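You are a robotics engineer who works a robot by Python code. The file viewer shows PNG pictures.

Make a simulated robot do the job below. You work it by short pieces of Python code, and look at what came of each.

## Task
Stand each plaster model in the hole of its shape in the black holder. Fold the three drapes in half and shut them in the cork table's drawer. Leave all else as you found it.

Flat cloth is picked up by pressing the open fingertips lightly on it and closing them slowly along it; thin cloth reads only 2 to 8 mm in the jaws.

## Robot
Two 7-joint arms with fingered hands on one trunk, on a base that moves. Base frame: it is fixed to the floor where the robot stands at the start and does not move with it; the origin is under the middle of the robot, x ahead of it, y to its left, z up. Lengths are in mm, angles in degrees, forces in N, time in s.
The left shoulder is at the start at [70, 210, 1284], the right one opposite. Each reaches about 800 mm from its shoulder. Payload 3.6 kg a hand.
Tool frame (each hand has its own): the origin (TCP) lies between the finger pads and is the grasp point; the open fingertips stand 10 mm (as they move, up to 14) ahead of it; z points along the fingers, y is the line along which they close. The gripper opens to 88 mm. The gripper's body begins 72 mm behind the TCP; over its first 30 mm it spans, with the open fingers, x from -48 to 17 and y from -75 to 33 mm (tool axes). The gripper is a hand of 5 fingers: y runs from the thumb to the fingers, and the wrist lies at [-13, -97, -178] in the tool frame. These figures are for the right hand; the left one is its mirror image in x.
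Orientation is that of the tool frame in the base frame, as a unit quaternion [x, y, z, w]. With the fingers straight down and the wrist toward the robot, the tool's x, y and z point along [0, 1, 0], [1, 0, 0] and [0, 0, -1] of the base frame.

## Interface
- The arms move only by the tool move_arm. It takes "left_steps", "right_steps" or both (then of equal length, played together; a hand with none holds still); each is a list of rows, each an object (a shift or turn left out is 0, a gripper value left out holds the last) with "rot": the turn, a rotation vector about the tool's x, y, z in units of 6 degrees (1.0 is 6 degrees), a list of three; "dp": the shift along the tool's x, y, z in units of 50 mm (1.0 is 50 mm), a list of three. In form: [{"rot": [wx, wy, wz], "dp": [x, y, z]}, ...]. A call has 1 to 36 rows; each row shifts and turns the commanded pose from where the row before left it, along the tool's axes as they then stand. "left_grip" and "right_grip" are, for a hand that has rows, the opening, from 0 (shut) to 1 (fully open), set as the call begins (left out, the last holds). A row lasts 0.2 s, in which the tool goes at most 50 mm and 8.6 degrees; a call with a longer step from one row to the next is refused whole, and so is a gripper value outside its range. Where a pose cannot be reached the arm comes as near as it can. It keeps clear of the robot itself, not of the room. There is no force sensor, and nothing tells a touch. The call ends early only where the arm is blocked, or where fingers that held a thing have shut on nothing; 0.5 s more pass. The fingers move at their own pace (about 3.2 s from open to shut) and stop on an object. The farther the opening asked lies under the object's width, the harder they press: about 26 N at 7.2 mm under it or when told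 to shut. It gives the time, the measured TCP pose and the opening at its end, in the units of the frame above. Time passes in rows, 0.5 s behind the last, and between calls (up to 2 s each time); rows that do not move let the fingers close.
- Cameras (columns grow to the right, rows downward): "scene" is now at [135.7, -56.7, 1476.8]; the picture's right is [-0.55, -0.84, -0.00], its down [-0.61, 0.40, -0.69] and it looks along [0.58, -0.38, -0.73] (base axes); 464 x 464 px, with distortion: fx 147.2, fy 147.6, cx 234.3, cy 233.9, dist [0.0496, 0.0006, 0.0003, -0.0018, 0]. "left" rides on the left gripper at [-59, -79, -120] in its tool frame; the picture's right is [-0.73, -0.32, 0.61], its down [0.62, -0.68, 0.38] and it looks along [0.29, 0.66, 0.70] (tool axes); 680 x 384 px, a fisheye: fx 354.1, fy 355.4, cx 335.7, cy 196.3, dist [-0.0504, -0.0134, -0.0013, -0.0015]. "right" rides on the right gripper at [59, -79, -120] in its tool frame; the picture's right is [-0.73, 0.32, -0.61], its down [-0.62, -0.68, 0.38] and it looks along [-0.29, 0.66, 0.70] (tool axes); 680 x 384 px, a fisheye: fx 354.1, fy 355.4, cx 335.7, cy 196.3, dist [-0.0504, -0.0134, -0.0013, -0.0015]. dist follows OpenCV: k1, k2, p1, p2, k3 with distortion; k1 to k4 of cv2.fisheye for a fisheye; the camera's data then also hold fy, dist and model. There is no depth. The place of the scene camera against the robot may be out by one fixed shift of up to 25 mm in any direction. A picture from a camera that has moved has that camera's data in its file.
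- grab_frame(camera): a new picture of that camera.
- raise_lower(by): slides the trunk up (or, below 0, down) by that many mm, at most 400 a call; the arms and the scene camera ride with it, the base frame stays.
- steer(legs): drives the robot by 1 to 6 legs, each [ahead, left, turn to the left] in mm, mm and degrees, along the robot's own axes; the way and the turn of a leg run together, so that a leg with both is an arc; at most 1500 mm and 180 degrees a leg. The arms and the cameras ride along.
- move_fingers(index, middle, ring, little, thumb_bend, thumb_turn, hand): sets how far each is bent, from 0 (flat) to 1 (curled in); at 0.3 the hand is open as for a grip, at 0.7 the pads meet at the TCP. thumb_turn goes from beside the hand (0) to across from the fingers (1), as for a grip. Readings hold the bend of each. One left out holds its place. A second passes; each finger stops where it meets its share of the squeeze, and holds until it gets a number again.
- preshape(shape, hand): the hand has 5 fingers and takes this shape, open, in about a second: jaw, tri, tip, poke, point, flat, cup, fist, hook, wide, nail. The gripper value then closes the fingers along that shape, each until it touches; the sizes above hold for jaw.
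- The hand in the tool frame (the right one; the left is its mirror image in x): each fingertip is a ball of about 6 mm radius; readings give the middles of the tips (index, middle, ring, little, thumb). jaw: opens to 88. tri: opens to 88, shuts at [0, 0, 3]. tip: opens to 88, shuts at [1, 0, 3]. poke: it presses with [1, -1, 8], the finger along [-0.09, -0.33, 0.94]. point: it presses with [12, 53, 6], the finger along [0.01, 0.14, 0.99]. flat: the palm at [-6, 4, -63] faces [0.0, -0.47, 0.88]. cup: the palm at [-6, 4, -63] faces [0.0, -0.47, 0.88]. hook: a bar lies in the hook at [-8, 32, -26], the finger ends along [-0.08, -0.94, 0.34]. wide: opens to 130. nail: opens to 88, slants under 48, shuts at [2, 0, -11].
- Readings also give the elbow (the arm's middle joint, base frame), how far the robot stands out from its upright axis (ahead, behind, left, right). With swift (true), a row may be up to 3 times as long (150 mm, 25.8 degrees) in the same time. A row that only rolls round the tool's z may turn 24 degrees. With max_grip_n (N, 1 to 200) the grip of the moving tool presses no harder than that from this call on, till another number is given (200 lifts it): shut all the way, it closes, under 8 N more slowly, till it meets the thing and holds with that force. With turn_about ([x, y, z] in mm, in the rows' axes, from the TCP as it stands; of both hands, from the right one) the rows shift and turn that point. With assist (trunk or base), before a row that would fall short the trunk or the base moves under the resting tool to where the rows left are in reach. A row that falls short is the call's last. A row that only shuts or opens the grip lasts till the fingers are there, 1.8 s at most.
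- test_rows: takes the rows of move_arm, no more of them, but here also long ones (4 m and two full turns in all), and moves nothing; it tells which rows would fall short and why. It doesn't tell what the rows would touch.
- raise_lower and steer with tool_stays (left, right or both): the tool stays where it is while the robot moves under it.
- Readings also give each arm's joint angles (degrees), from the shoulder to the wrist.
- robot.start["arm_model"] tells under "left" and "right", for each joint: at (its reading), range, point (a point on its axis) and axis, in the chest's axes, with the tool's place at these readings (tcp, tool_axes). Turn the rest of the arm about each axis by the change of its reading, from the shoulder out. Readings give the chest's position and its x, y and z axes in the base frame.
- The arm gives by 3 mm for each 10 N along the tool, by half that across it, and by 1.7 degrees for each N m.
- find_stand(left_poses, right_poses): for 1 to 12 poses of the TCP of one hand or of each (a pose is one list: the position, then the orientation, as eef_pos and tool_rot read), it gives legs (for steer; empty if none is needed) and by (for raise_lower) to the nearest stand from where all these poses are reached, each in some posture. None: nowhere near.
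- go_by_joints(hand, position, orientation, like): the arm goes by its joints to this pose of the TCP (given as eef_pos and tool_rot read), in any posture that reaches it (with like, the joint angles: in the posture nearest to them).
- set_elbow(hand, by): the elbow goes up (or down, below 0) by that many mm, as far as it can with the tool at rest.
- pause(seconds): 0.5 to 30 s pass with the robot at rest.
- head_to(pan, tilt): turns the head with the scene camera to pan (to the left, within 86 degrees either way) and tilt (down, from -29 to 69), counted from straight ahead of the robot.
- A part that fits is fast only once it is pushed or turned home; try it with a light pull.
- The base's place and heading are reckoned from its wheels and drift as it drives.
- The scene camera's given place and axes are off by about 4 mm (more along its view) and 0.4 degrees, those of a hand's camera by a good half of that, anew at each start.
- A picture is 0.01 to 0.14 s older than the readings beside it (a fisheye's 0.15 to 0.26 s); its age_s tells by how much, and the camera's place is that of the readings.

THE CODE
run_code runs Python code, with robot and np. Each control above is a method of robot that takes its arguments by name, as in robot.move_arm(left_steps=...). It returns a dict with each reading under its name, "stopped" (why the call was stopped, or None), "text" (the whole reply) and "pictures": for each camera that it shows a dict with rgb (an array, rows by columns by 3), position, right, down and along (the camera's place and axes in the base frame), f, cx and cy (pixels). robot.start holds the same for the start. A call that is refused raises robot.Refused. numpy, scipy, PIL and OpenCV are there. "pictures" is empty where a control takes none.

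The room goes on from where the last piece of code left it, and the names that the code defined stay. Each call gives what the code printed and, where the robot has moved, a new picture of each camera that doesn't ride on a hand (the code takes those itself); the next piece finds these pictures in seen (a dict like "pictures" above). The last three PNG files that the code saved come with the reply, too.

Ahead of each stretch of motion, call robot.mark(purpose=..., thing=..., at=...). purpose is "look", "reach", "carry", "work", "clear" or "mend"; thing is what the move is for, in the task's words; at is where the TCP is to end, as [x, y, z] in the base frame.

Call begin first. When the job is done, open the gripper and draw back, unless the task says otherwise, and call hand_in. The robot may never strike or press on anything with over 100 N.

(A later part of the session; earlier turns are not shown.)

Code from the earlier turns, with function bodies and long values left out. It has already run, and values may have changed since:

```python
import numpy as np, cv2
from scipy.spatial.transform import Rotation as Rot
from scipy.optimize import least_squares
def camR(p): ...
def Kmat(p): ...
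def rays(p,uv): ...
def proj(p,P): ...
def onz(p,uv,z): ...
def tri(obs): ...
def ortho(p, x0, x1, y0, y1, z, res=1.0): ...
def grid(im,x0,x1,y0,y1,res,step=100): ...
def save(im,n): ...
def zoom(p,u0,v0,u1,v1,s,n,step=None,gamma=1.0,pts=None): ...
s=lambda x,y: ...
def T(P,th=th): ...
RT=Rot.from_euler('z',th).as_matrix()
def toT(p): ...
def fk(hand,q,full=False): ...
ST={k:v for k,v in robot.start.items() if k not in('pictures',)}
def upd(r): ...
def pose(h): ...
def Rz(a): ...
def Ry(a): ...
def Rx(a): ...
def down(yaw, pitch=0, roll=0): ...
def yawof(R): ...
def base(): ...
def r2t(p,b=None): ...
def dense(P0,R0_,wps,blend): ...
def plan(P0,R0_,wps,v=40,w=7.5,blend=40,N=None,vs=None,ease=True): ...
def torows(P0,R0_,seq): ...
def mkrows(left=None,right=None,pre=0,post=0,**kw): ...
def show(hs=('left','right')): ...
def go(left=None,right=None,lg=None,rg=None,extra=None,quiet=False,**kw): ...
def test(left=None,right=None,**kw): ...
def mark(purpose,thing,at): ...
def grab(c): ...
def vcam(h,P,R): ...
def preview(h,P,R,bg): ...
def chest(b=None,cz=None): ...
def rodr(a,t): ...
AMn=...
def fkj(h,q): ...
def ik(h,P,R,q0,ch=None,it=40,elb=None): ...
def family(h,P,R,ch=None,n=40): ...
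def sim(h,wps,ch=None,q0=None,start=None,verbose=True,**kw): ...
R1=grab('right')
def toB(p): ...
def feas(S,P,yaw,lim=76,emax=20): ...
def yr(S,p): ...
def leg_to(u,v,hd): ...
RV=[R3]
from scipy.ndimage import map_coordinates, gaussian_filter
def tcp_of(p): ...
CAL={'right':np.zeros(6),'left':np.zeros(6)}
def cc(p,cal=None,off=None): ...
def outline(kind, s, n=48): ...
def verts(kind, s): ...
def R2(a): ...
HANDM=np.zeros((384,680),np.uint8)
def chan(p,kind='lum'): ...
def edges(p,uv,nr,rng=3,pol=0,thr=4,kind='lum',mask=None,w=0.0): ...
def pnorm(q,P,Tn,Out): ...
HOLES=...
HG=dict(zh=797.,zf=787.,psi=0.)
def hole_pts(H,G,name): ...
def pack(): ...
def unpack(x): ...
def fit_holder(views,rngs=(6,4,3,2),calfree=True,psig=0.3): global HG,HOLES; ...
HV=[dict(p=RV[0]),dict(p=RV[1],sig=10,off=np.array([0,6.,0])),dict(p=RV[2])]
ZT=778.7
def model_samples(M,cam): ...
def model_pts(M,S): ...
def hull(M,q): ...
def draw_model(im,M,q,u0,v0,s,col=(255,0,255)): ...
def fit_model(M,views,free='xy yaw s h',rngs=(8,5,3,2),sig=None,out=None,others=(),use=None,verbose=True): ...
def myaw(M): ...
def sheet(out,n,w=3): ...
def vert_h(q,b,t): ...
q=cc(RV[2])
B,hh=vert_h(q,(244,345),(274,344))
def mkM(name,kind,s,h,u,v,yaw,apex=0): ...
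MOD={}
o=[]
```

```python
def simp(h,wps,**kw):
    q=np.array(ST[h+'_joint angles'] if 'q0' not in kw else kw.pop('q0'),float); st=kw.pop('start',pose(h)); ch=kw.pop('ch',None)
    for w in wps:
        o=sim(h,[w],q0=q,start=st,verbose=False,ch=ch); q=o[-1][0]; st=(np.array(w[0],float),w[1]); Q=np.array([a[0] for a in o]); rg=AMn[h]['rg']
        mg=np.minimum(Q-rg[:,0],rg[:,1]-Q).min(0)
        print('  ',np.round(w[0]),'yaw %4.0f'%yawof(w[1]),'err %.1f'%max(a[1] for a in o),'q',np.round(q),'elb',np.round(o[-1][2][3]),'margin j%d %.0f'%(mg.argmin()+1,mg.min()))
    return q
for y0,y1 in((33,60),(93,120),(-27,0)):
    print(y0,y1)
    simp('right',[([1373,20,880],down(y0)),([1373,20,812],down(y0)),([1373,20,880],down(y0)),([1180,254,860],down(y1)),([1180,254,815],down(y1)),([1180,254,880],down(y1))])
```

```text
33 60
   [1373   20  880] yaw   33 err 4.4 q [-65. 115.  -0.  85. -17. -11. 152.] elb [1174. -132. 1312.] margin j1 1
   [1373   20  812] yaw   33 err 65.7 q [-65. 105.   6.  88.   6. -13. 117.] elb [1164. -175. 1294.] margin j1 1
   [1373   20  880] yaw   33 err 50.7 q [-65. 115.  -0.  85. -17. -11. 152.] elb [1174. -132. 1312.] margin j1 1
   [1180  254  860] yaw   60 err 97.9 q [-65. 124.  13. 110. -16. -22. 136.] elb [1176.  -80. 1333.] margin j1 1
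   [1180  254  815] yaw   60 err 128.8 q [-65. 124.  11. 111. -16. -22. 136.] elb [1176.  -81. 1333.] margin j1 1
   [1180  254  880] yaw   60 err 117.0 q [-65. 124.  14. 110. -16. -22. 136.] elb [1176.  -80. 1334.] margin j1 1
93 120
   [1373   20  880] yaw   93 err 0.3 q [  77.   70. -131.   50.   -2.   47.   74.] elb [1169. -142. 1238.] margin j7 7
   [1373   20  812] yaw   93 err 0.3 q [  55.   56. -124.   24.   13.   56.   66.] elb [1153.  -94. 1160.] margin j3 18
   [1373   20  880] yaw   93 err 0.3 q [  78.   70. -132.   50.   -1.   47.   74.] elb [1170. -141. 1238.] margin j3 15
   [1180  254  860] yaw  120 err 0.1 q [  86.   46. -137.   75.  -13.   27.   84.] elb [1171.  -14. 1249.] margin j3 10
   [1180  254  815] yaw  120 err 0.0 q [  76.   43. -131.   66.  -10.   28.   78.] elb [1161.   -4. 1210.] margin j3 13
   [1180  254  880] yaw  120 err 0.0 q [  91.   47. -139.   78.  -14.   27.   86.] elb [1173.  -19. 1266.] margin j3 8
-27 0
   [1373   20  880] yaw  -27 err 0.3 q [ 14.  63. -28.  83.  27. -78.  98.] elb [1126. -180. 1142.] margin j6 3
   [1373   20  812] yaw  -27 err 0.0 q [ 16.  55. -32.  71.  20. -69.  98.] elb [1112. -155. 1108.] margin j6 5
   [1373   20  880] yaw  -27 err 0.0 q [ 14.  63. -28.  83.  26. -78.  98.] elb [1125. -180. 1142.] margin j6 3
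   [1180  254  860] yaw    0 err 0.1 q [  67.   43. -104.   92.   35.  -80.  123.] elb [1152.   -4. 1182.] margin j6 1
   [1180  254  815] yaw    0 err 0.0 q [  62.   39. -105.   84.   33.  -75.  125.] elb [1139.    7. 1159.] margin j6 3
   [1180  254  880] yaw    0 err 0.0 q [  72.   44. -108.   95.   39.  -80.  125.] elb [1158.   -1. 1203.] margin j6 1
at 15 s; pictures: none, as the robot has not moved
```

```python
def jpath(h,q0,q1):
    c,C=chest(); out=[]
    for t in np.linspace(0,1,21):
        p,O,pts,J=fkj(h,q0+(q1-q0)*t); out.append((C@p+c,C@O,pts@C.T+c))
    return out
q0=np.array(ST['right_joint angles'])
for P,y in(([1190,-130,930],28),([1170,-280,930],15),([1250,-100,930],40),([1200,0,930],50),([1280,0,930],50),([1200,-200,930],60)):
    F=[(e,q) for e,q in family('right',P,down(y),n=50) if q[5]<0 and e[2]<1160 and q[1]<60]
    print(P,y)
    for e,q in F[::max(1,len(F)//3)]:
        J=jpath('right',q0,q); Ps=np.array([a[0] for a in J]); tl=max(np.degrees(np.arccos(-a[1][2,2])) for a in J)
        print('  ',np.round(q),'tcp min',np.round(Ps.min(0)),'max',np.round(Ps.max(0)),'tilt %.0f'%tl,'elbow minv %.0f'%min(a[2][3][1] for a in J))
```

```text
[1190, -130, 930] 28
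code23:12: RuntimeWarning: invalid value encountered in arccos
  J=jpath('right',q0,q); Ps=np.array([a[0] for a in J]); tl=max(np.degrees(np.arccos(-a[1][2,2])) for a in J)
   [-26.   3.  64. 128.  40. -81. -20.] tcp min [1180. -131.  908.] max [1258.  170. 1004.] tilt nan elbow minv -243
   [-27.   4.  64. 128.  41. -80. -19.] tcp min [1178. -131.  907.] max [1254.  168.  999.] tilt nan elbow minv -243
   [-39.  10.  58. 128.  44. -71.  -8.] tcp min [1159. -131.  896.] max [1222.  148.  953.] tilt nan elbow minv -269
   [-62.  26.  50. 128.  45. -50.  15.] tcp min [1112. -131.  871.] max [1190.   97.  930.] tilt nan elbow minv -353
[1170, -280, 930] 15
   [-29.   2.  86. 117.  51. -81. -29.] tcp min [1170. -280.  913.] max [1318.  157. 1020.] tilt nan elbow minv -243
   [-30.   2.  86. 117.  51. -80. -29.] tcp min [1170. -280.  912.] max [1316.  157. 1018.] tilt nan elbow minv -243
   [-43.   3.  78. 117.  57. -70. -21.] tcp min [1170. -280.  899.] max [1270.  139.  953.] tilt nan elbow minv -276
   [-65.  11.  65. 117.  63. -48.  -6.] tcp min [1129. -280.  859.] max [1194.   92.  930.] tilt nan elbow minv -344
[1250, -100, 930] 40
   [-21.  17.  59. 115.  46. -81. -25.] tcp min [1187. -131.  912.] max [1296.  141.  989.] tilt nan elbow minv -243
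   [-22.  17.  58. 115.  46. -80. -25.] tcp min [1187. -131.  911.] max [1294.  140.  985.] tilt nan elbow minv -243
   [-29.  21.  55. 115.  50. -74. -19.] tcp min [1187. -131.  906.] max [1277.  128.  959.] tilt nan elbow minv -253
   [-47.  34.  49. 115.  57. -57.  -5.] tcp min [1186. -131.  884.] max [1250.   91.  930.] tilt nan elbow minv -322
[1200, 0, 930] 50
   [-21.  14.  43. 125.  40. -81. -19.] tcp min [1184. -131.  904.] max [1223.  156.  967.] tilt nan elbow minv -243
   [-22.  15.  42. 125.  41. -80. -18.] tcp min [1183. -131.  903.] max [1220.  154.  963.] tilt nan elbow minv -243
   [-28.  22.  40. 125.  43. -74. -11.] tcp min [1176. -131.  898.] max [1208.  140.  945.] tilt nan elbow minv -244
[1280, 0, 930] 50
   [-10.  23.  43. 108.  42. -81. -24.] tcp min [1187. -131.  913.] max [1308.  136.  984.] tilt nan elbow minv -244
   [-11.  24.  43. 108.  43. -80. -23.] tcp min [1187. -131.  913.] max [1306.  134.  980.] tilt nan elbow minv -244
   [-19.  32.  38. 108.  48. -72. -15.] tcp min [1187. -131.  907.] max [1289.  116.  949.] tilt nan elbow minv -243
   [-33.  48.  33. 108.  56. -56.  -2.] tcp min [1187. -131.  892.] max [1280.   81.  930.] tilt nan elbow minv -286
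[1200, -200, 930] 60
   [-41.  19.  70. 108.  75. -81. -54.] tcp min [1187. -200.  900.] max [1256.   81.  930.] tilt nan elbow minv -294
   [-41.  19.  70. 108.  75. -81. -54.] tcp min [1187. -200.  899.] max [1256.   81.  930.] tilt nan elbow minv -294
   [-41.  19.  69. 108.  76. -80. -54.] tcp min [1187. -200.  899.] max [1254.   80.  930.] tilt nan elbow minv -296
   [-58.  26.  62. 108.  88. -62. -51.] tcp min [1183. -200.  855.] max [1202.   42.  930.] tilt nan elbow minv -348
at 15 s; pictures: none, as the robot has not moved
```

```python
def gj(h,P,R,like):
    r=upd(robot.go_by_joints(hand=h,position=[float(x) for x in RT@np.array(P,float)],orientation=[float(x) for x in Rot.from_matrix(RT@R).as_quat()],like=[float(x) for x in like])); 
    if r['stopped']: print('STOPPED',r['stopped'])
    return r
Pv=[1290,-10,925]; Rv=down(62)
q,e,pts=ik('right',Pv,Rv,[-19,32,38,108,48,-72,-15]); print(q,e,pts[3])
J=jpath('right',q0,q); Ps=np.array([a[0] for a in J]); print(Ps.min(0),Ps.max(0))
assert Ps[:,2].min()>895 and Ps[:,0].max()<1330
mark('reach','triangular plaster model',[1373,20,812])
gj('right',Pv,Rv,q)
r=upd(robot.preshape(shape='tri',hand='right'))
show(['right']); print(ST['right_fingertips'],ST['right_bend'])
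p4=grab('right'); zoom(p4,0,0,680,384,2,'r.png')
```

```text
[-19.8  37.   38.6 101.   60.5 -71.  -30.4] 0.14732693036684055 [1002.1 -240.3 1056.4]
[1186.6 -130.7  906.9] [1298.4   86.1  933.1]
right [1289.9  -10.2  925. ] yaw 62.1 z [-0.0, -0.006, -1.0] grip 86.4 elbow [1005.6 -251.2 1066. ] q [-22.6, 39.0, 38.0, 101.9, 62.0, -68.7, -28.6]
t 19.2 base [660.8 -17.9  55.3] chest z 1284.0 out [480.0, 270.0, 540.0, 590.0]
[[7.0, 49.2, 2.3], [-7.6, 49.8, 2.4], [-20.8, -6.4, -42.1], [-30.5, -8.8, -47.1], [-0.5, -50.0, 1.6]] [0.31, 0.3, 0.92, 0.93, 0.3, 0.97]
at 19 s; pictures: scene, r.png
```

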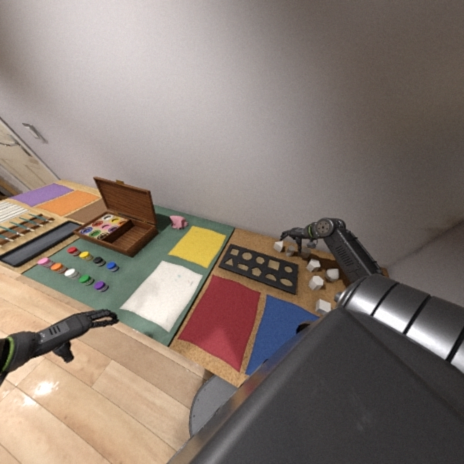

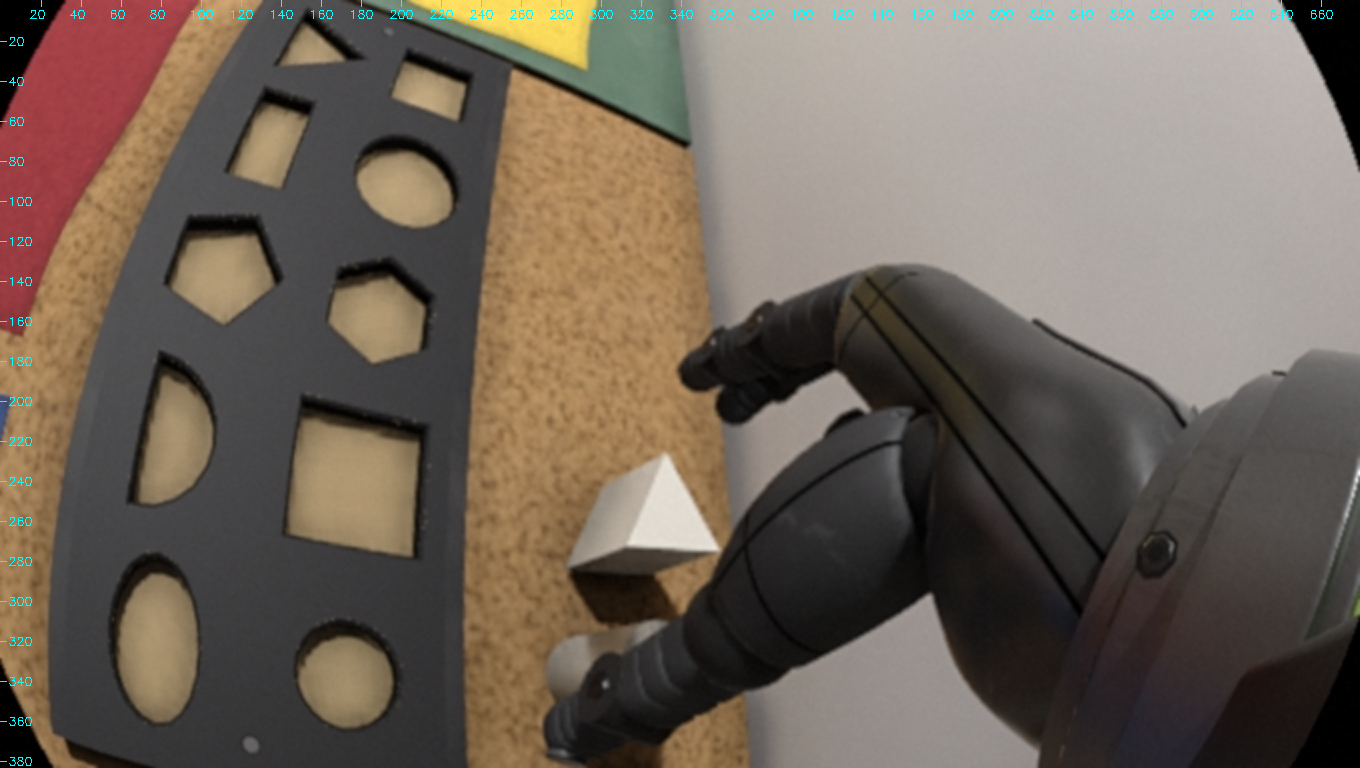

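```python
HV=[dict(p=RV[0],sig=.5),dict(p=RV[2],sig=.5),dict(p=p4,sig=.5)]
fit_holder(HV,rngs=(5,3,2))
o=[]
m=fit_model(MOD['tri'],[RV[2],p4],free='xy z yaw s h',out=o,rngs=(5,3,2))
m2=fit_model(MOD['cyl'],[RV[2],p4],free='xy z yaw s h',out=o,rngs=(5,3,2))
sheet(o,'a.png',2)
print('back edge',onz(cc(p4),[(345,75),(356,160),(372,320)],ZT))
for y0,y1 in((33,60),(93,120)):
    print(y0,y1)
    simp('right',[([1373,20,880],down(y0)),([1373,20,812],down(y0)),([1373,20,880],down(y0)),([1180,254,860],down(y1)),([1180,254,815],down(y1)),([1180,254,880],down(y1))])
```

```text
n 733 rms px 0.47 med 0.19
{'zh': 788.51, 'zf': 781.23, 'psi': 0.01} cal [2.21, -3.84, 0.06, -0.23, -0.67, 0.13] [[-0.5, -0.0, 0.1], [0.2, 0.6, 0.4], [0.2, -0.5, -1.0]]
cube 1244.0 250.3 [20.87]
cone 1244.9 176.2 [26.65]
hex 1245.4 102.2 [21.79]
pyr 1245.3 25.7 [25.28]
cyl 1246.2 -48.7 [18.08]
tri 1170.3 250.9 [14.73]
rect 1171.0 176.8 [13.92, 27.72]
pent 1171.5 101.6 [21.51]
semi 1158.1 27.3 [27.5, 1.51]
ell 1171.6 -48.2 [17.19, 28.55]
tri P [1380.8, 28.7, 757.8] yaw -27.4 tilt [0.0, 0.0] s [14.2] h 52.8 ap 0.0 n 127 med px 0.29 sd [0.81, 0.33, 0.93, 0.49, 0.1, 0.42]
cyl P [1357.2, -39.1, 767.2] yaw 0.0 tilt [0.0, 0.0] s [18.46] h 58.3 ap 0.0 n 75 med px 0.21 sd [1.22, 0.37, 1.55, 0.14, 0.68]
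back edge [[1435.8  308.5  778.7]
 [1441.1  166.5  778.7]
 [1445.7  -20.4  778.7]]
33 60
   [1373   20  880] yaw   33 err 0.0 q [ -3.  37.  26.  84.  36. -60.  -3.] elb [1039. -177. 1045.] margin j6 14
   [1373   20  812] yaw   33 err 0.0 q [ -0.  33.  22.  71.  36. -49.  -9.] elb [1034. -159. 1035.] margin j6 23
   [1373   20  880] yaw   33 err 0.0 q [ -3.  37.  26.  84.  36. -60.  -3.] elb [1039. -177. 1045.] margin j6 21
   [1180  254  860] yaw   60 err 0.0 q [  7.  20.  -3.  97.  20. -66.   1.] elb [ 992.  -85. 1001.] margin j6 15
   [1180  254  815] yaw   60 err 0.0 q [  6.  18.  -4.  89.  19. -57.  -1.] elb [984. -82. 998.] margin j6 19
   [1180  254  880] yaw   60 err 0.0 q [  8.  20.  -3. 100.  20. -69.   2.] elb [ 997.  -84. 1003.] margin j6 12
93 120
   [1373   20  880] yaw   93 err 0.1 q [ 15.  50.  11.  50.  80. -76. -80.] elb [1112. -152. 1107.] margin j6 5
   [1373   20  812] yaw   93 err 0.1 q [ 29.  45.   6.  24.  77. -71. -98.] elb [1125. -100. 1111.] margin j6 6
   [1373   20  880] yaw   93 err 0.3 q [ 15.  50.  11.  50.  80. -76. -80.] elb [1112. -152. 1107.] margin j6 5
   [1180  254  860] yaw  120 err 0.0 q [ 22.  31. -12.  75.  66. -76. -66.] elb [1069.  -61. 1049.] margin j6 5
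   [1180  254  815] yaw  120 err 0.0 q [ 23.  28. -13.  66.  66. -71. -73.] elb [1060.  -50. 1043.] margin j6 7
   [1180  254  880] yaw  120 err 0.0 q [ 22.  32. -12.  78.  67. -78. -63.] elb [1073.  -64. 1052.] margin j6 3
at 19 s; pictures: a.png
```

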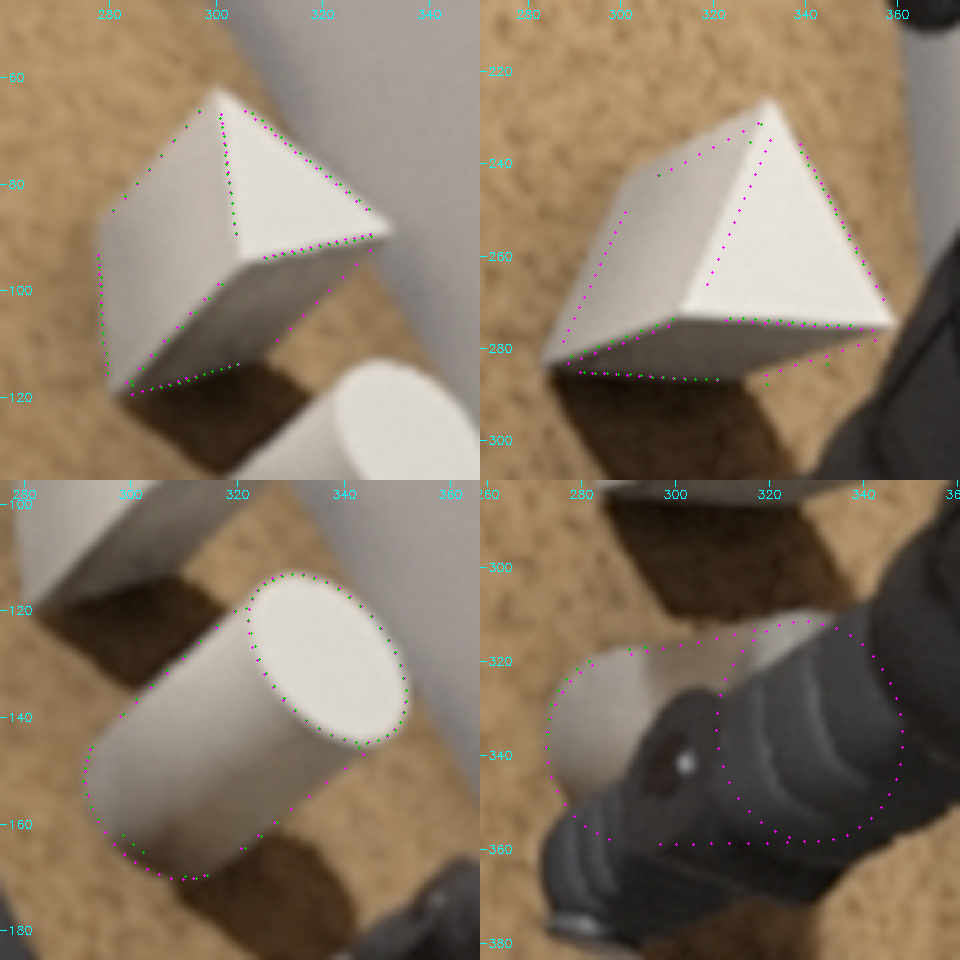

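```python
p5=grab('right'); print(p5['position']-p4['position'],p5['along']-p4['along'],p4['age_s'],p5['age_s'])
import copy
HOLES0={'cube':['sq',1254.8,253.5,[21.34]],'cone':['circ',1255.0,178.4,[27.27]],'hex':['hex',1255.3,103.1,[22.25]],'pyr':['sq',1255.3,27.2,[26.4]],'cyl':['circ',1255.1,-48,[19.12]],
 'tri':['tri',1179.9,253.6,[15.29]],'rect':['rect',1180.1,177.8,[14.27,27.83]],'pent':['pent',1180.2,103.1,[22.44]],'semi':['semi',1167.2,27.6,[27.63,1.93]],'ell':['ell',1179.9,-48.1,[17.38,28.93]]}
HOLES=copy.deepcopy(HOLES0); HG=dict(zh=788.14,zf=780.65,psi=-0.08); CAL['right']=np.array([0.92,-0.01,0.01,0.01,0.15,0.25])
def draw_holes(p,box,s,off=None,gamma=0.7):
    im=zoom(p,*box,s,None,gamma=gamma); q=cc(p,off=off)
    for n in HOLES:
        P,N=hole_pts(HOLES,HG,n)
        for a in proj(q,np.c_[P,np.full(len(P),HG['zh'])]): cv2.circle(im,(int((a[0]-box[0]+.5)*s),int((a[1]-box[1]+.5)*s)),1,(255,0,255),-1)
    return im
ims=[]
for p in(p4,p5):
    im=draw_holes(p,(20,0,380,384),2.4); draw_model(im,MOD['tri'],cc(p),20,0,2.4); ims.append(im)
save(np.hstack(ims),'a.png')
```

```text
[0. 0. 0.] [0. 0. 0.] 0.231 0.231
at 19 s; pictures: a.png
```

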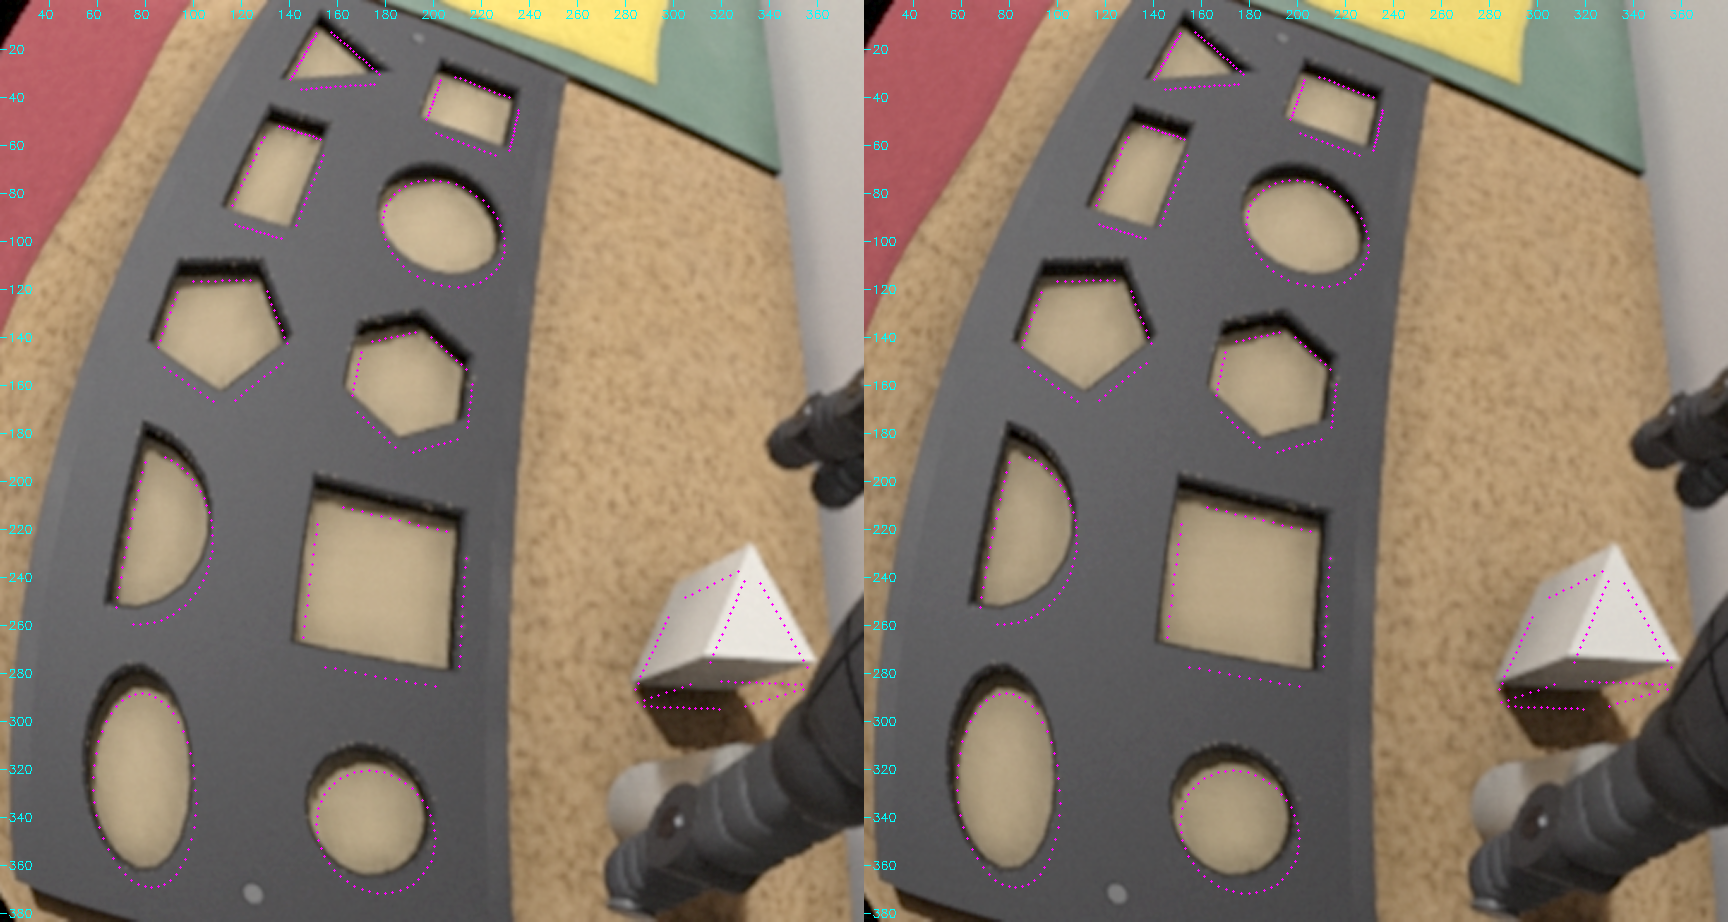

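```python
print('dot',tri([(RV[2],(216.8,229.7)),(p5,(125,372))]))
print('pyr corner',tri([(RV[2],(187.5,144.5)),(p5,(141,267))]))
print('tri top',tri([(RV[2],(304,94)),(p5,(312.5,273.5))]),tri([(RV[2],(333,87.5)),(p5,(359,275))]),tri([(RV[2],(300,61.5)),(p5,(332.3,226))]))
print('tri bot',tri([(RV[2],(280.5,120)),(p5,(283,284))]))
print('left dot',tri([(RV[0],(243,184.7)),(p5,(193.5,15.3))]))
print('corner',tri([(RV[0],(305.5,171)),(p5,(255,33))]))
print(ST['chest axes'],ST['chest position'],ST['robot x, y, heading'])
HV=[dict(p=RV[0],sig=5),dict(p=RV[1],sig=5,off=np.array([2.9,-1.8,-1.7])),dict(p=RV[2],sig=5),dict(p=p5,sig=.3,off=np.array([-2.,-6,0]))]
CAL['right']=np.zeros(6)
fit_holder(HV,rngs=(6,5,3,2,2),calfree=False)
```

```text
dot (array([1217.5,  -76.1,  787.2]), [3.3, 4.0])
pyr corner (array([1226.8,    2.6,  788.2]), [3.2, 4.0])
tri top (array([1357.9,   12.8,  818. ]), [2.1, 2.8]) (array([1408.7,   16.7,  817.2]), [2.3, 2.9]) (array([1380.5,   57.3,  818. ]), [2.6, 3.4])
tri bot (array([1361.1,   13.8,  764.7]), [2.5, 3.1])
left dot (array([1213.2,  280.4,  796.7]), [0.3, 0.3])
corner (array([1294.1,  296. ,  794.2]), [0.2, 0.2])
[[0.8171, 0.5765, -0.0013], [-0.5765, 0.8171, 0.0004], [0.0013, 0.0005, 1.0]] [617.3, -240.7, 1284.0] [614.8, -242.8, 35.3]
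n 1034 rms px 0.25 med 0.15
{'zh': 792.98, 'zf': 785.79, 'psi': 0.2} cal [0.0, -0.0, 0.0, 0.0, 0.0, 0.0] [[-1.0, 1.4, 0.3], [2.4, 2.5, -0.6], [0.3, 6.7, 1.1], [-0.0, -0.0, -0.0]]
cube 1250.3 252.5 [20.82]
cone 1251.0 178.8 [26.67]
hex 1251.6 105.1 [21.75]
pyr 1252.1 30.9 [25.94]
cyl 1252.3 -43.4 [18.65]
tri 1176.8 252.3 [14.93]
rect 1177.4 178.1 [13.94, 27.35]
pent 1177.8 104.7 [21.91]
semi 1165.2 30.6 [27.31, 1.59]
ell 1178.4 -43.7 [17.09, 28.35]
at 19 s; pictures: none, as the robot has not moved
```

```python
V2=dict(p=RV[2],off=HV[2]['off'])
o=[]
for n in('tri','cyl','pent','hex'):
    M=dict(MOD[n]); M['P']=M['P']+np.array([-1,7,0]); MOD[n]=fit_model(M,[V2]+([p5] if n in('tri','cyl') else []),free='xy z yaw s h' if n=='tri' else 'xy yaw s h',out=o,rngs=(5,3,2))
sheet(o,'a.png')
q=cc(p5); P,R=tcp_of(p5)
def ontool(p,uv,x=0):
    P,R=tcp_of(p); q=cc(p); c=R.T@(q['position']-P); d=rays(q,uv)@R; t=(x-c[0])/d[:,0]; return c+d*t[:,None],t
print(np.round(proj(q,np.array(ST['right_fingertips'])@R.T+P),1))
print(ontool(p5,[(286,368),(320,345),(365,310),(415,260)]))
print(ontool(p5,[(349,185),(378,172),(420,160)],7))
```

```text
tri P [1375.8, 28.4, 775.6] yaw -26.8 tilt [0.0, 0.0] s [14.22] h 49.6 ap 0.0 n 158 med px 0.20 sd [0.41, 0.21, 0.59, 0.23, 0.07, 0.34]
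cyl P [1358.6, -35.1, 778.7] yaw 0.0 tilt [0.0, 0.0] s [18.09] h 56.0 ap 0.0 n 76 med px 0.14 sd [0.33, 0.15, 0.11, 0.3]
pent P [1311.9, -154.3, 778.7] yaw 105.8 tilt [0.0, 0.0] s [21.08] h 47.4 ap 0.0 n 43 med px 0.08 sd [0.3, 0.32, 0.71, 0.24, 0.37]
hex P [1216.8, -167.2, 778.7] yaw 22.4 tilt [0.0, 0.0] s [21.02] h 53.1 ap 0.0 n 46 med px 0.15 sd [0.25, 0.24, 0.58, 0.19, 0.5]
[[342.7 179.4]
 [362.5 196.2]
 [424.7 276. ]
 [448.9 290.9]
 [277.  363.3]]
(array([[  0. , -52.2,  -7.7],
       [  0. , -43.2, -23.5],
       [  0. , -32.2, -40.9],
       [  0. , -18.2, -57.3]]), array([129.8, 118.8, 109.4, 105.6]))
(array([[  7. ,  38.6,  -7.8],
       [  7. ,  33.6, -30. ],
       [  7. ,  22.9, -56.4]]), array([171. , 153.6, 131.2]))
at 19 s; pictures: a.png
```

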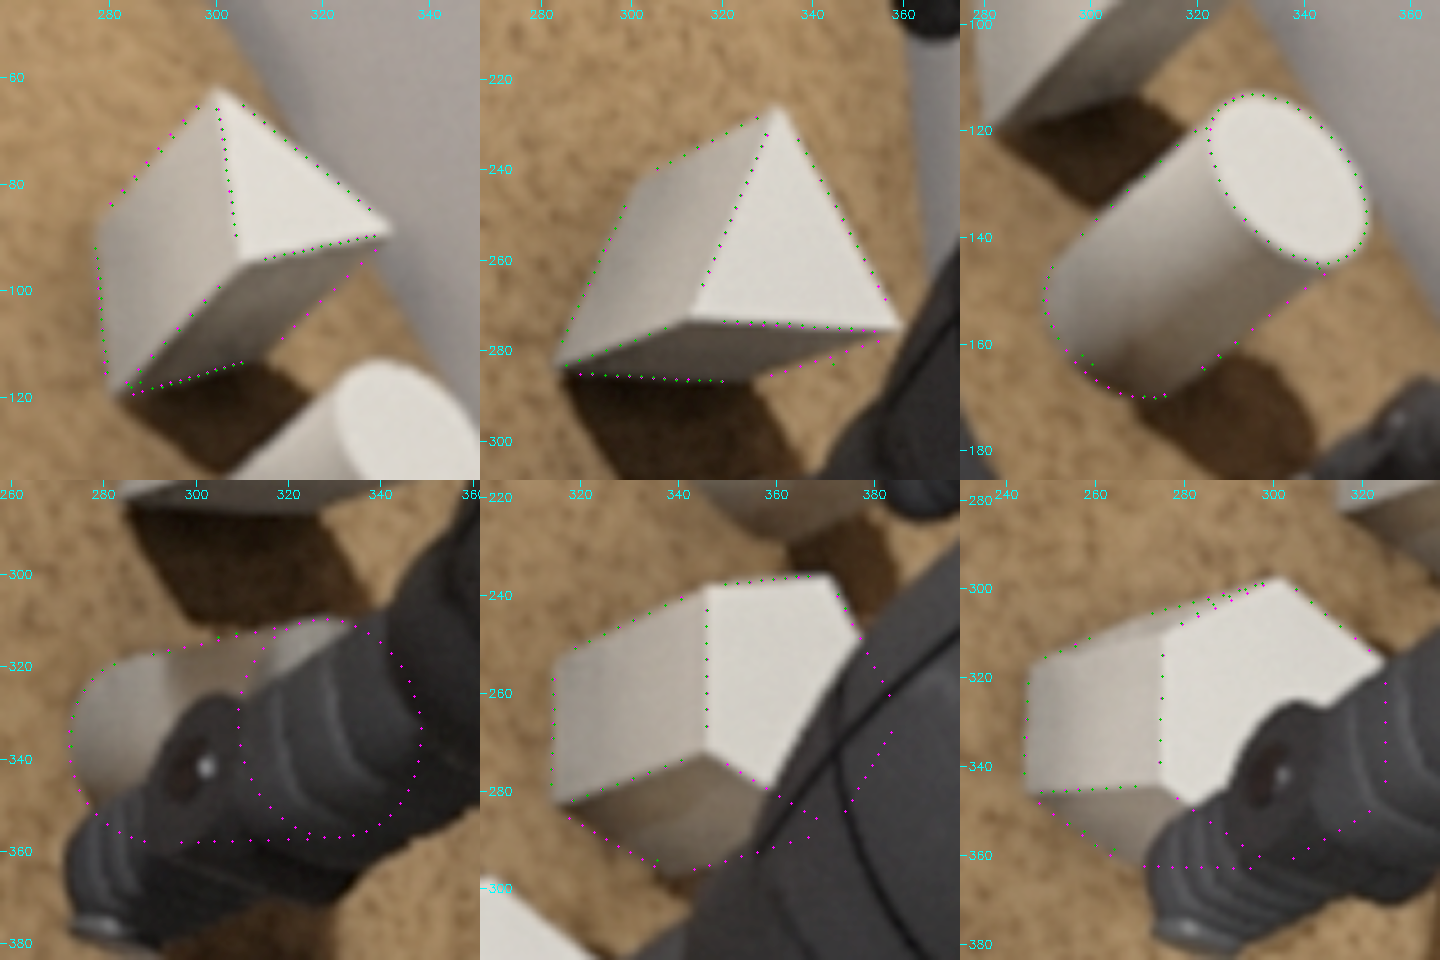

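```python
def tips_px(p,tips,cal=None):
    P,R=tcp_of(p); q=cc(p,cal); X=np.array(tips)@R.T+P; return proj(q,X),6*354/np.linalg.norm(X-q['position'],axis=1)
def draw_tips(p,tips,box,s,cal=None):
    im=zoom(p,*box,s,None,gamma=0.5,step=10); uv,rr=tips_px(p,tips,cal)
    for a,r_ in zip(uv,rr): cv2.circle(im,(int((a[0]-box[0]+.5)*s),int((a[1]-box[1]+.5)*s)),int(r_*s),(255,0,255),1)
    return im
tp5=ST['right_fingertips']; tp3=robot.start['right_fingertips']
save(np.vstack([np.hstack([draw_tips(p5,tp5,(320,150,420,240),7),draw_tips(p5,tp5,(250,294,350,384),7)]),np.hstack([draw_tips(R1,tp3,(320,150,420,240),7),draw_tips(R1,tp3,(250,294,350,384),7)])]),'a.png')
```

```text
at 19 s; pictures: a.png
```

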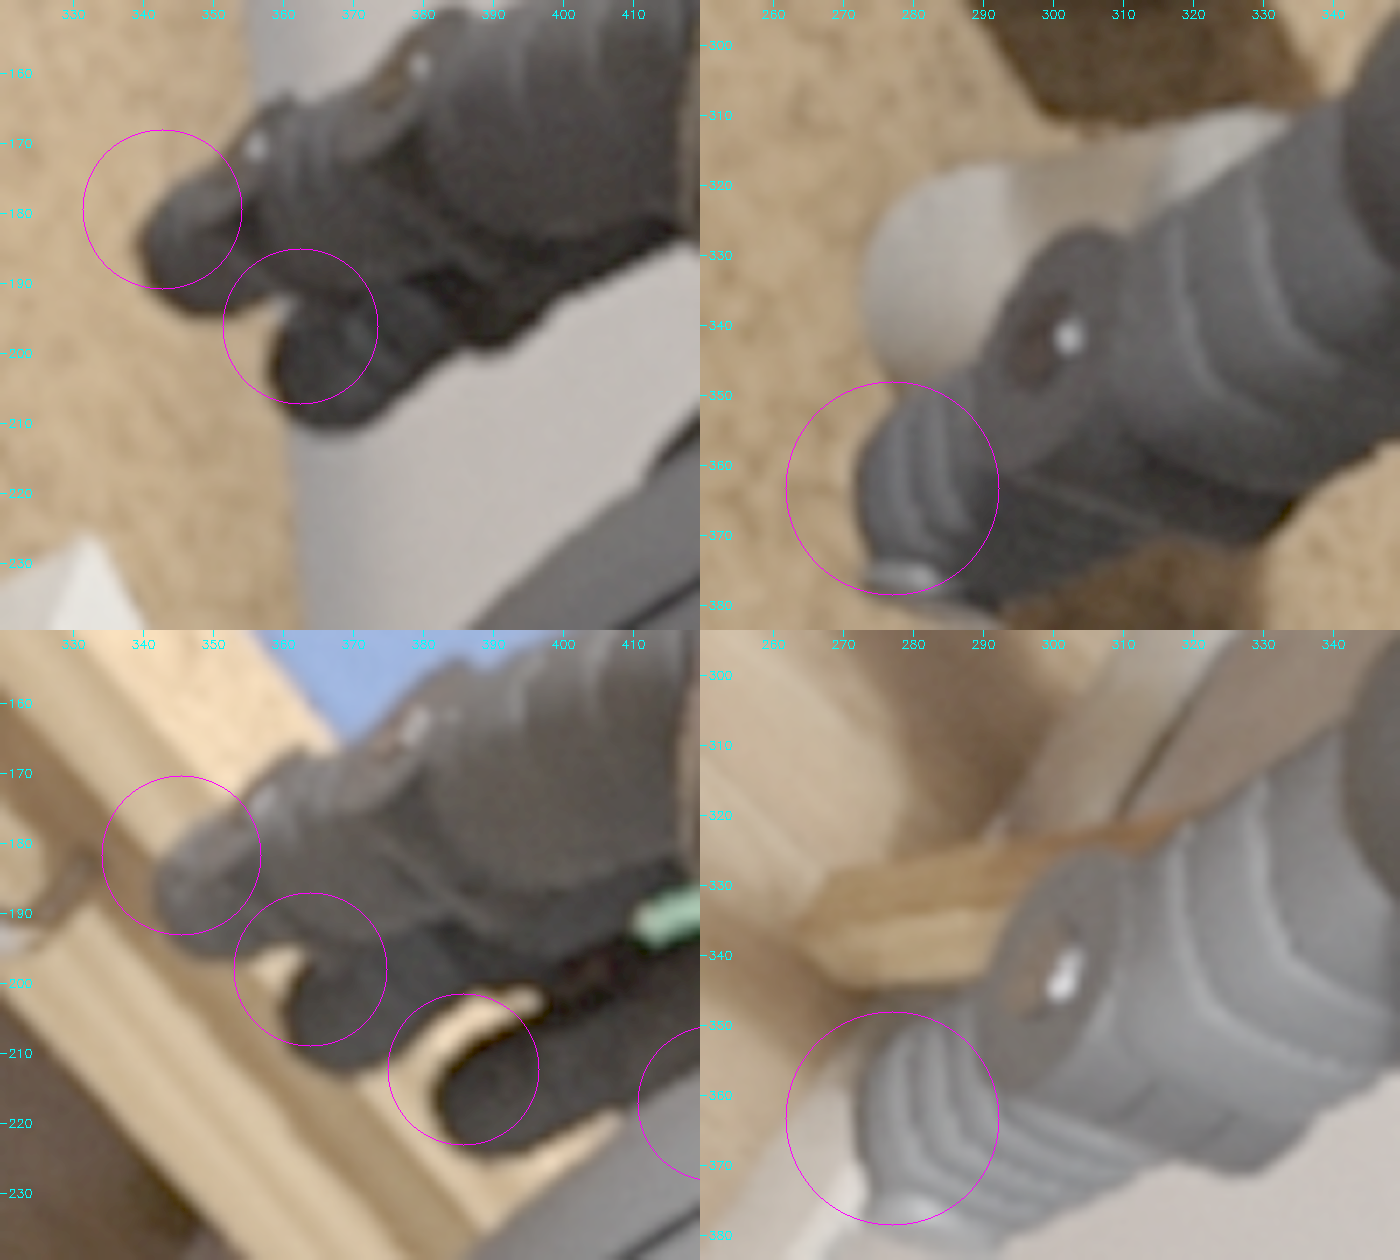

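```python
TIPOBS=[(tp5[0],(349.2,185)),(tp5[1],(367.7,201.8)),(tp5[4],(286.5,366.5)),(tp3[0],(351.3,186.5)),(tp3[1],(369.7,203.8)),(tp3[2],(391.5,215.5))]
def tipres(cal):
    uv,_=tips_px(p5,[t for t,_ in TIPOBS],cal); return (uv-np.array([o for _,o in TIPOBS])).ravel()
so=least_squares(lambda c:np.r_[tipres(c)/1.5,c[:3]/2.5,c[3:]/0.25],np.zeros(6)); print(np.round(so.x,2).tolist(),tipres(so.x))
CAL['right']=so.x.copy()
M=fit_model(MOD['cyl'],[p5],free='xy',rngs=(8,5,3)); M=fit_model(MOD['tri'],[p5],free='xy yaw',rngs=(8,5,3))
Pg=np.array([1355,-33,862.]); 
test(right=[(Pg,down(12))])
mark('reach','cylinder plaster model',[1355,-33,820])
go(right=[(Pg,down(12))],rg=0.66,post=3,v=30)
p6=grab('right'); p6['tips']=ST['right_fingertips']; print(ST['right_fingertips']); show(['right'])
im=draw_holes(p6,(0,0,680,384),2); save(im,'r.png')
```

```text
[4.18, -0.67, -0.4, 0.09, -0.09, 0.01] [-0.4 -0.5  0.5 -0.8 -0.3  0.5  0.3  0.2 -0.2 -1.1 -0.5  1.2]
cyl P [1354.7, -32.7, 778.7] yaw 0.0 tilt [0.0, 0.0] s [18.09] h 56.0 ap 0.0 n 13 med px 0.16 sd [0.28, 0.34]
tri P [1371.5, 30.5, 775.6] yaw -26.7 tilt [0.0, 0.0] s [14.22] h 49.6 ap 0.0 n 78 med px 0.10 sd [0.1, 0.09, 0.24]
rows 8
every row is in reach
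right fingertips at the last pose, as now bent (base frame): [[1312.0, -494.0, 860.0], [1311.0, -508.0, 859.0], [1253.0, -514.0, 904.0], [1250.0, -524.0, 909.0], [1213.0, -487.0, 861.0]]
right err [-0.3  1.   0.1] ang 0.43 grip 58.8 t 21.7
[[7.5, 35.3, 2.0], [-7.3, 35.1, 2.9], [-20.5, -5.8, -45.7], [-29.7, -6.4, -51.6], [-0.8, -36.4, 3.0]]
right [1354.7  -32.   862.1] yaw 11.9 z [-0.001, 0.007, -1.0] grip 58.8 elbow [ 991.9 -178.5 1018. ] q [-8.2, 26.9, 34.8, 91.8, 18.7, -63.4, 14.6]
t 21.7 base [660.8 -17.9  55.3] chest z 1284.0 out [480.0, 270.0, 540.0, 630.0]
at 22 s; pictures: scene, r.png
```

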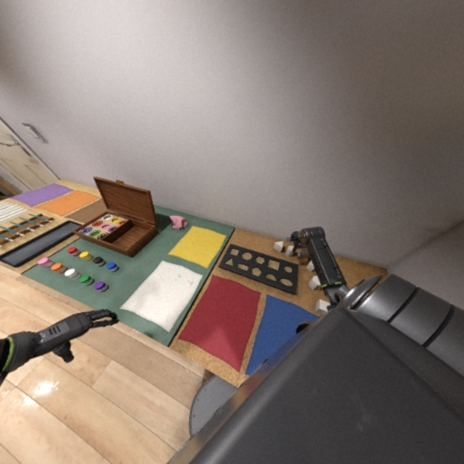

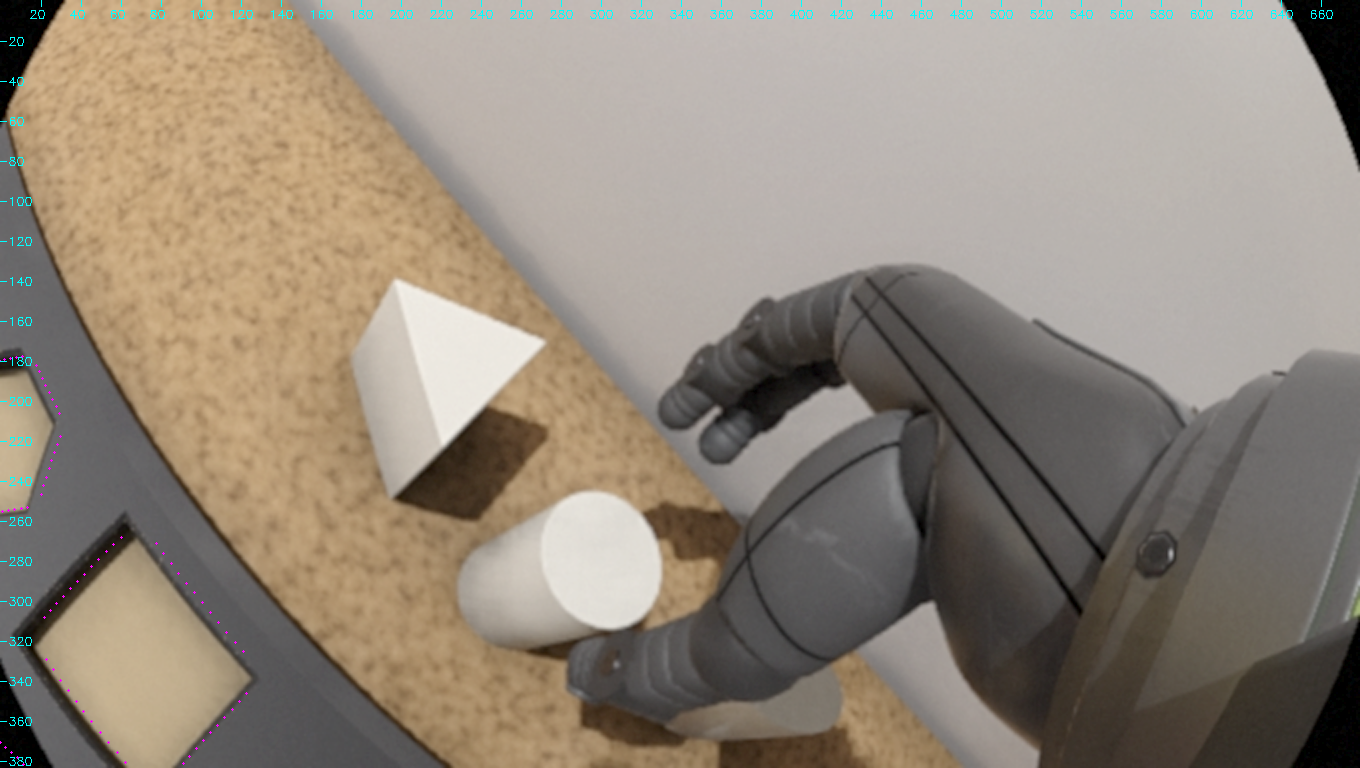

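```python
def handmask(p):
    tips=np.array(p['tips']); m=np.zeros((384,680),np.uint8)
    cv2.fillPoly(m,[np.array([(400,140),(420,130),(450,124),(520,150),(600,190),(680,165),(680,384),(500,384),(460,305),(410,340),(370,350),(345,320),(355,262),(385,226),(400,205)])],1)
    uv,rr=tips_px(p,tips)
    for i,(b,rb) in{0:((415,165),24),1:((420,190),20),4:((372,310),32)}.items():
        pts=np.vstack([uv[i]+(rr[i]+3)*np.c_[np.cos(np.arange(16)*.393),np.sin(np.arange(16)*.393)],np.array(b)+rb*np.c_[np.cos(np.arange(16)*.393),np.sin(np.arange(16)*.393)]])
        cv2.fillConvexPoly(m,cv2.convexHull(pts.astype(np.int32)),1)
    # knuckles
    cv2.circle(m,tuple((uv[4]+[14,-8]).astype(int)),20,1,-1); cv2.circle(m,tuple((uv[0]+[14,-18]).astype(int)),14,1,-1)
    return m
p6['mask']=handmask(p6)
import inspect
EXTRA_CAL=lambda c: np.r_[tipres(c)/1.5,c[:3]/2.5,c[3:]/0.25]
def fit_holder(views,rngs=(6,4,3,2),calfree=True,psig=0.5,verbose=True):
    global HOLES,HG
    nv=len(views); x=np.r_[pack(),CAL['right'],np.concatenate([v.get('off',np.zeros(3)) for v in views])]; nh=len(pack())
    for rng in rngs:
        H,G=unpack(x); obs=[]
        for vi,V in enumerate(views):
            q=cc(V['p'],x[nh:nh+6],x[nh+6+3*vi:nh+9+3*vi])
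            for n in V.get('holes',H):
                ob=hole_obs(V['p'],q,H,G,n,rng,V.get('mask',V['p'].get('mask',HANDM)))
                if ob: obs.append((vi,n,*ob))
        def res(x):
            H,G=unpack(x); r=[]; qs=[cc(V['p'],x[nh:nh+6],x[nh+6+3*vi:nh+9+3*vi]) for vi,V in enumerate(views)]; hp={n:hole_pts(H,G,n)[0] for n in H}
            for vi,n,idx,far,m,nr in obs:
                r.append(((proj(qs[vi],np.c_[hp[n][idx],np.where(far,G['zf'],G['zh'])])-m)*nr).sum(1)/1.0)
            r.append(EXTRA_CAL(x[nh:nh+6]) if calfree else (x[nh:nh+6]-CAL['right'])*300)
            for vi,V in enumerate(views): r.append(x[nh+6+3*vi:nh+9+3*vi]/np.array(V.get('sig',psig)))
            r.append((x[:nh]-x0[:nh])/10)
            return np.concatenate(r)
        x0=x.copy(); so=least_squares(res,x,loss='soft_l1',x_scale=1.0,max_nfev=15); x=so.x
    no=sum(len(o[2]) for o in obs); print('n',no,'rms px %.2f'%(np.sqrt(np.mean(so.fun[:no]**2))),'med %.2f'%(np.median(np.abs(so.fun[:no]))))
    HOLES,HG=unpack(x); CAL['right']=x[nh:nh+6].copy()
    for vi,V in enumerate(views): V['off']=x[nh+6+3*vi:nh+9+3*vi].copy()
    print({k:round(float(v),2) for k,v in HG.items()},'cal',np.round(CAL['right'],2).tolist(),[np.round(V['off'],1).tolist() for V in views])
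    if verbose: print('; '.join('%s %.1f %.1f %s'%(n,u,v,np.round(s,1).tolist()) for n,(k,u,v,s) in HOLES.items()))
def hole_obs(p,q,H,G,n,rng,mask,nearonly=False):
    P,N=hole_pts(H,G,n); toc=q['position'][:2]-P; f=(N*toc).sum(1)/(q['position'][2]-G['zh'])
    far=f<0; z=np.where(far,G['zf'],G['zh']); N3=np.c_[N,0*z]
    a,nr=pnorm(q,np.c_[P,z],np.c_[-N[:,1],N[:,0],0*z],N3)
    m,ok=edges(p,a,nr,rng,-1,8,'red',mask)
    ok&=(f>0.02)|((f<-0.3)&(not nearonly))
    k,u,v,s=H[n]; vv=(verts(k,s)@R2(G['psi']).T+[u,v])
    for zz,sel in((G['zh'],far),(G['zf'],~far)):
        c=proj(q,np.c_[vv,np.full(len(vv),zz)]).astype(np.float32)
        for j in np.where(sel&ok)[0]:
            if cv2.pointPolygonTest(c,(float(a[j,0]),float(a[j,1])),True)<(1.5 if far[j] else 0): ok[j]=False
    return (np.where(ok)[0],far[ok],m[ok],nr[ok]) if ok.sum()>3 else None
for n in HOLES: HOLES[n][1]-=4; HOLES[n][2]+=2
HV=HV[:4]+[dict(p=p6,holes=['pyr','hex'])]; HV[3]['sig']=.5
HV[0]['sig']=[3,1,.7]; HV[1]['sig']=5; HV[2]['sig']=[1.5,7,.7]
fit_holder(HV,rngs=(6,4,3,2))
o=[]
for n in('tri','cyl'):
    M=dict(MOD[n]); M['P']=M['P']+np.array([-4,2,0]); M['P'][2]=ZT
    M=fit_model(M,[p6],free='xy',rngs=(10,6),verbose=False)
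    MOD[n]=fit_model(M,[dict(p=RV[2],off=HV[2]['off']),dict(p=p5,off=HV[3]['off']),dict(p=p6,off=HV[4]['off'])],free='xy z yaw s h',out=o,rngs=(6,4,3,2))
sheet(o,'a.png')
```

```text
n 1062 rms px 0.42 med 0.19
{'zh': 793.19, 'zf': 786.42, 'psi': 0.14} cal [3.56, -0.23, -1.0, 0.05, -0.39, 0.1] [[-1.5, -0.2, 0.4], [1.5, 0.7, -1.2], [-1.1, 4.3, 0.1], [0.1, 0.1, -0.3], [0.0, -0.1, 0.0]]
cube 1244.8 254.1 [20.6]; cone 1245.6 180.4 [26.4]; hex 1246.2 106.7 [21.5]; pyr 1246.3 31.3 [25.0]; cyl 1247.1 -42.7 [17.8]; tri 1171.5 254.2 [14.7]; rect 1172.2 180.0 [13.8, 27.2]; pent 1172.7 106.3 [21.7]; semi 1160.1 32.2 [27.2, 1.4]; ell 1173.4 -42.2 [17.1, 28.1]
tri P [1371.1, 30.3, 774.7] yaw -26.7 tilt [0.0, 0.0] s [14.29] h 49.8 ap 0.0 n 213 med px 0.24 sd [0.27, 0.12, 0.36, 0.19, 0.07, 0.29]
cyl P [1357.6, -33.9, 773.1] yaw 0.0 tilt [0.0, 0.0] s [18.32] h 59.6 ap 0.0 n 133 med px 0.53 sd [0.25, 0.12, 0.59, 0.07, 0.39]
at 22 s; pictures: a.png
```

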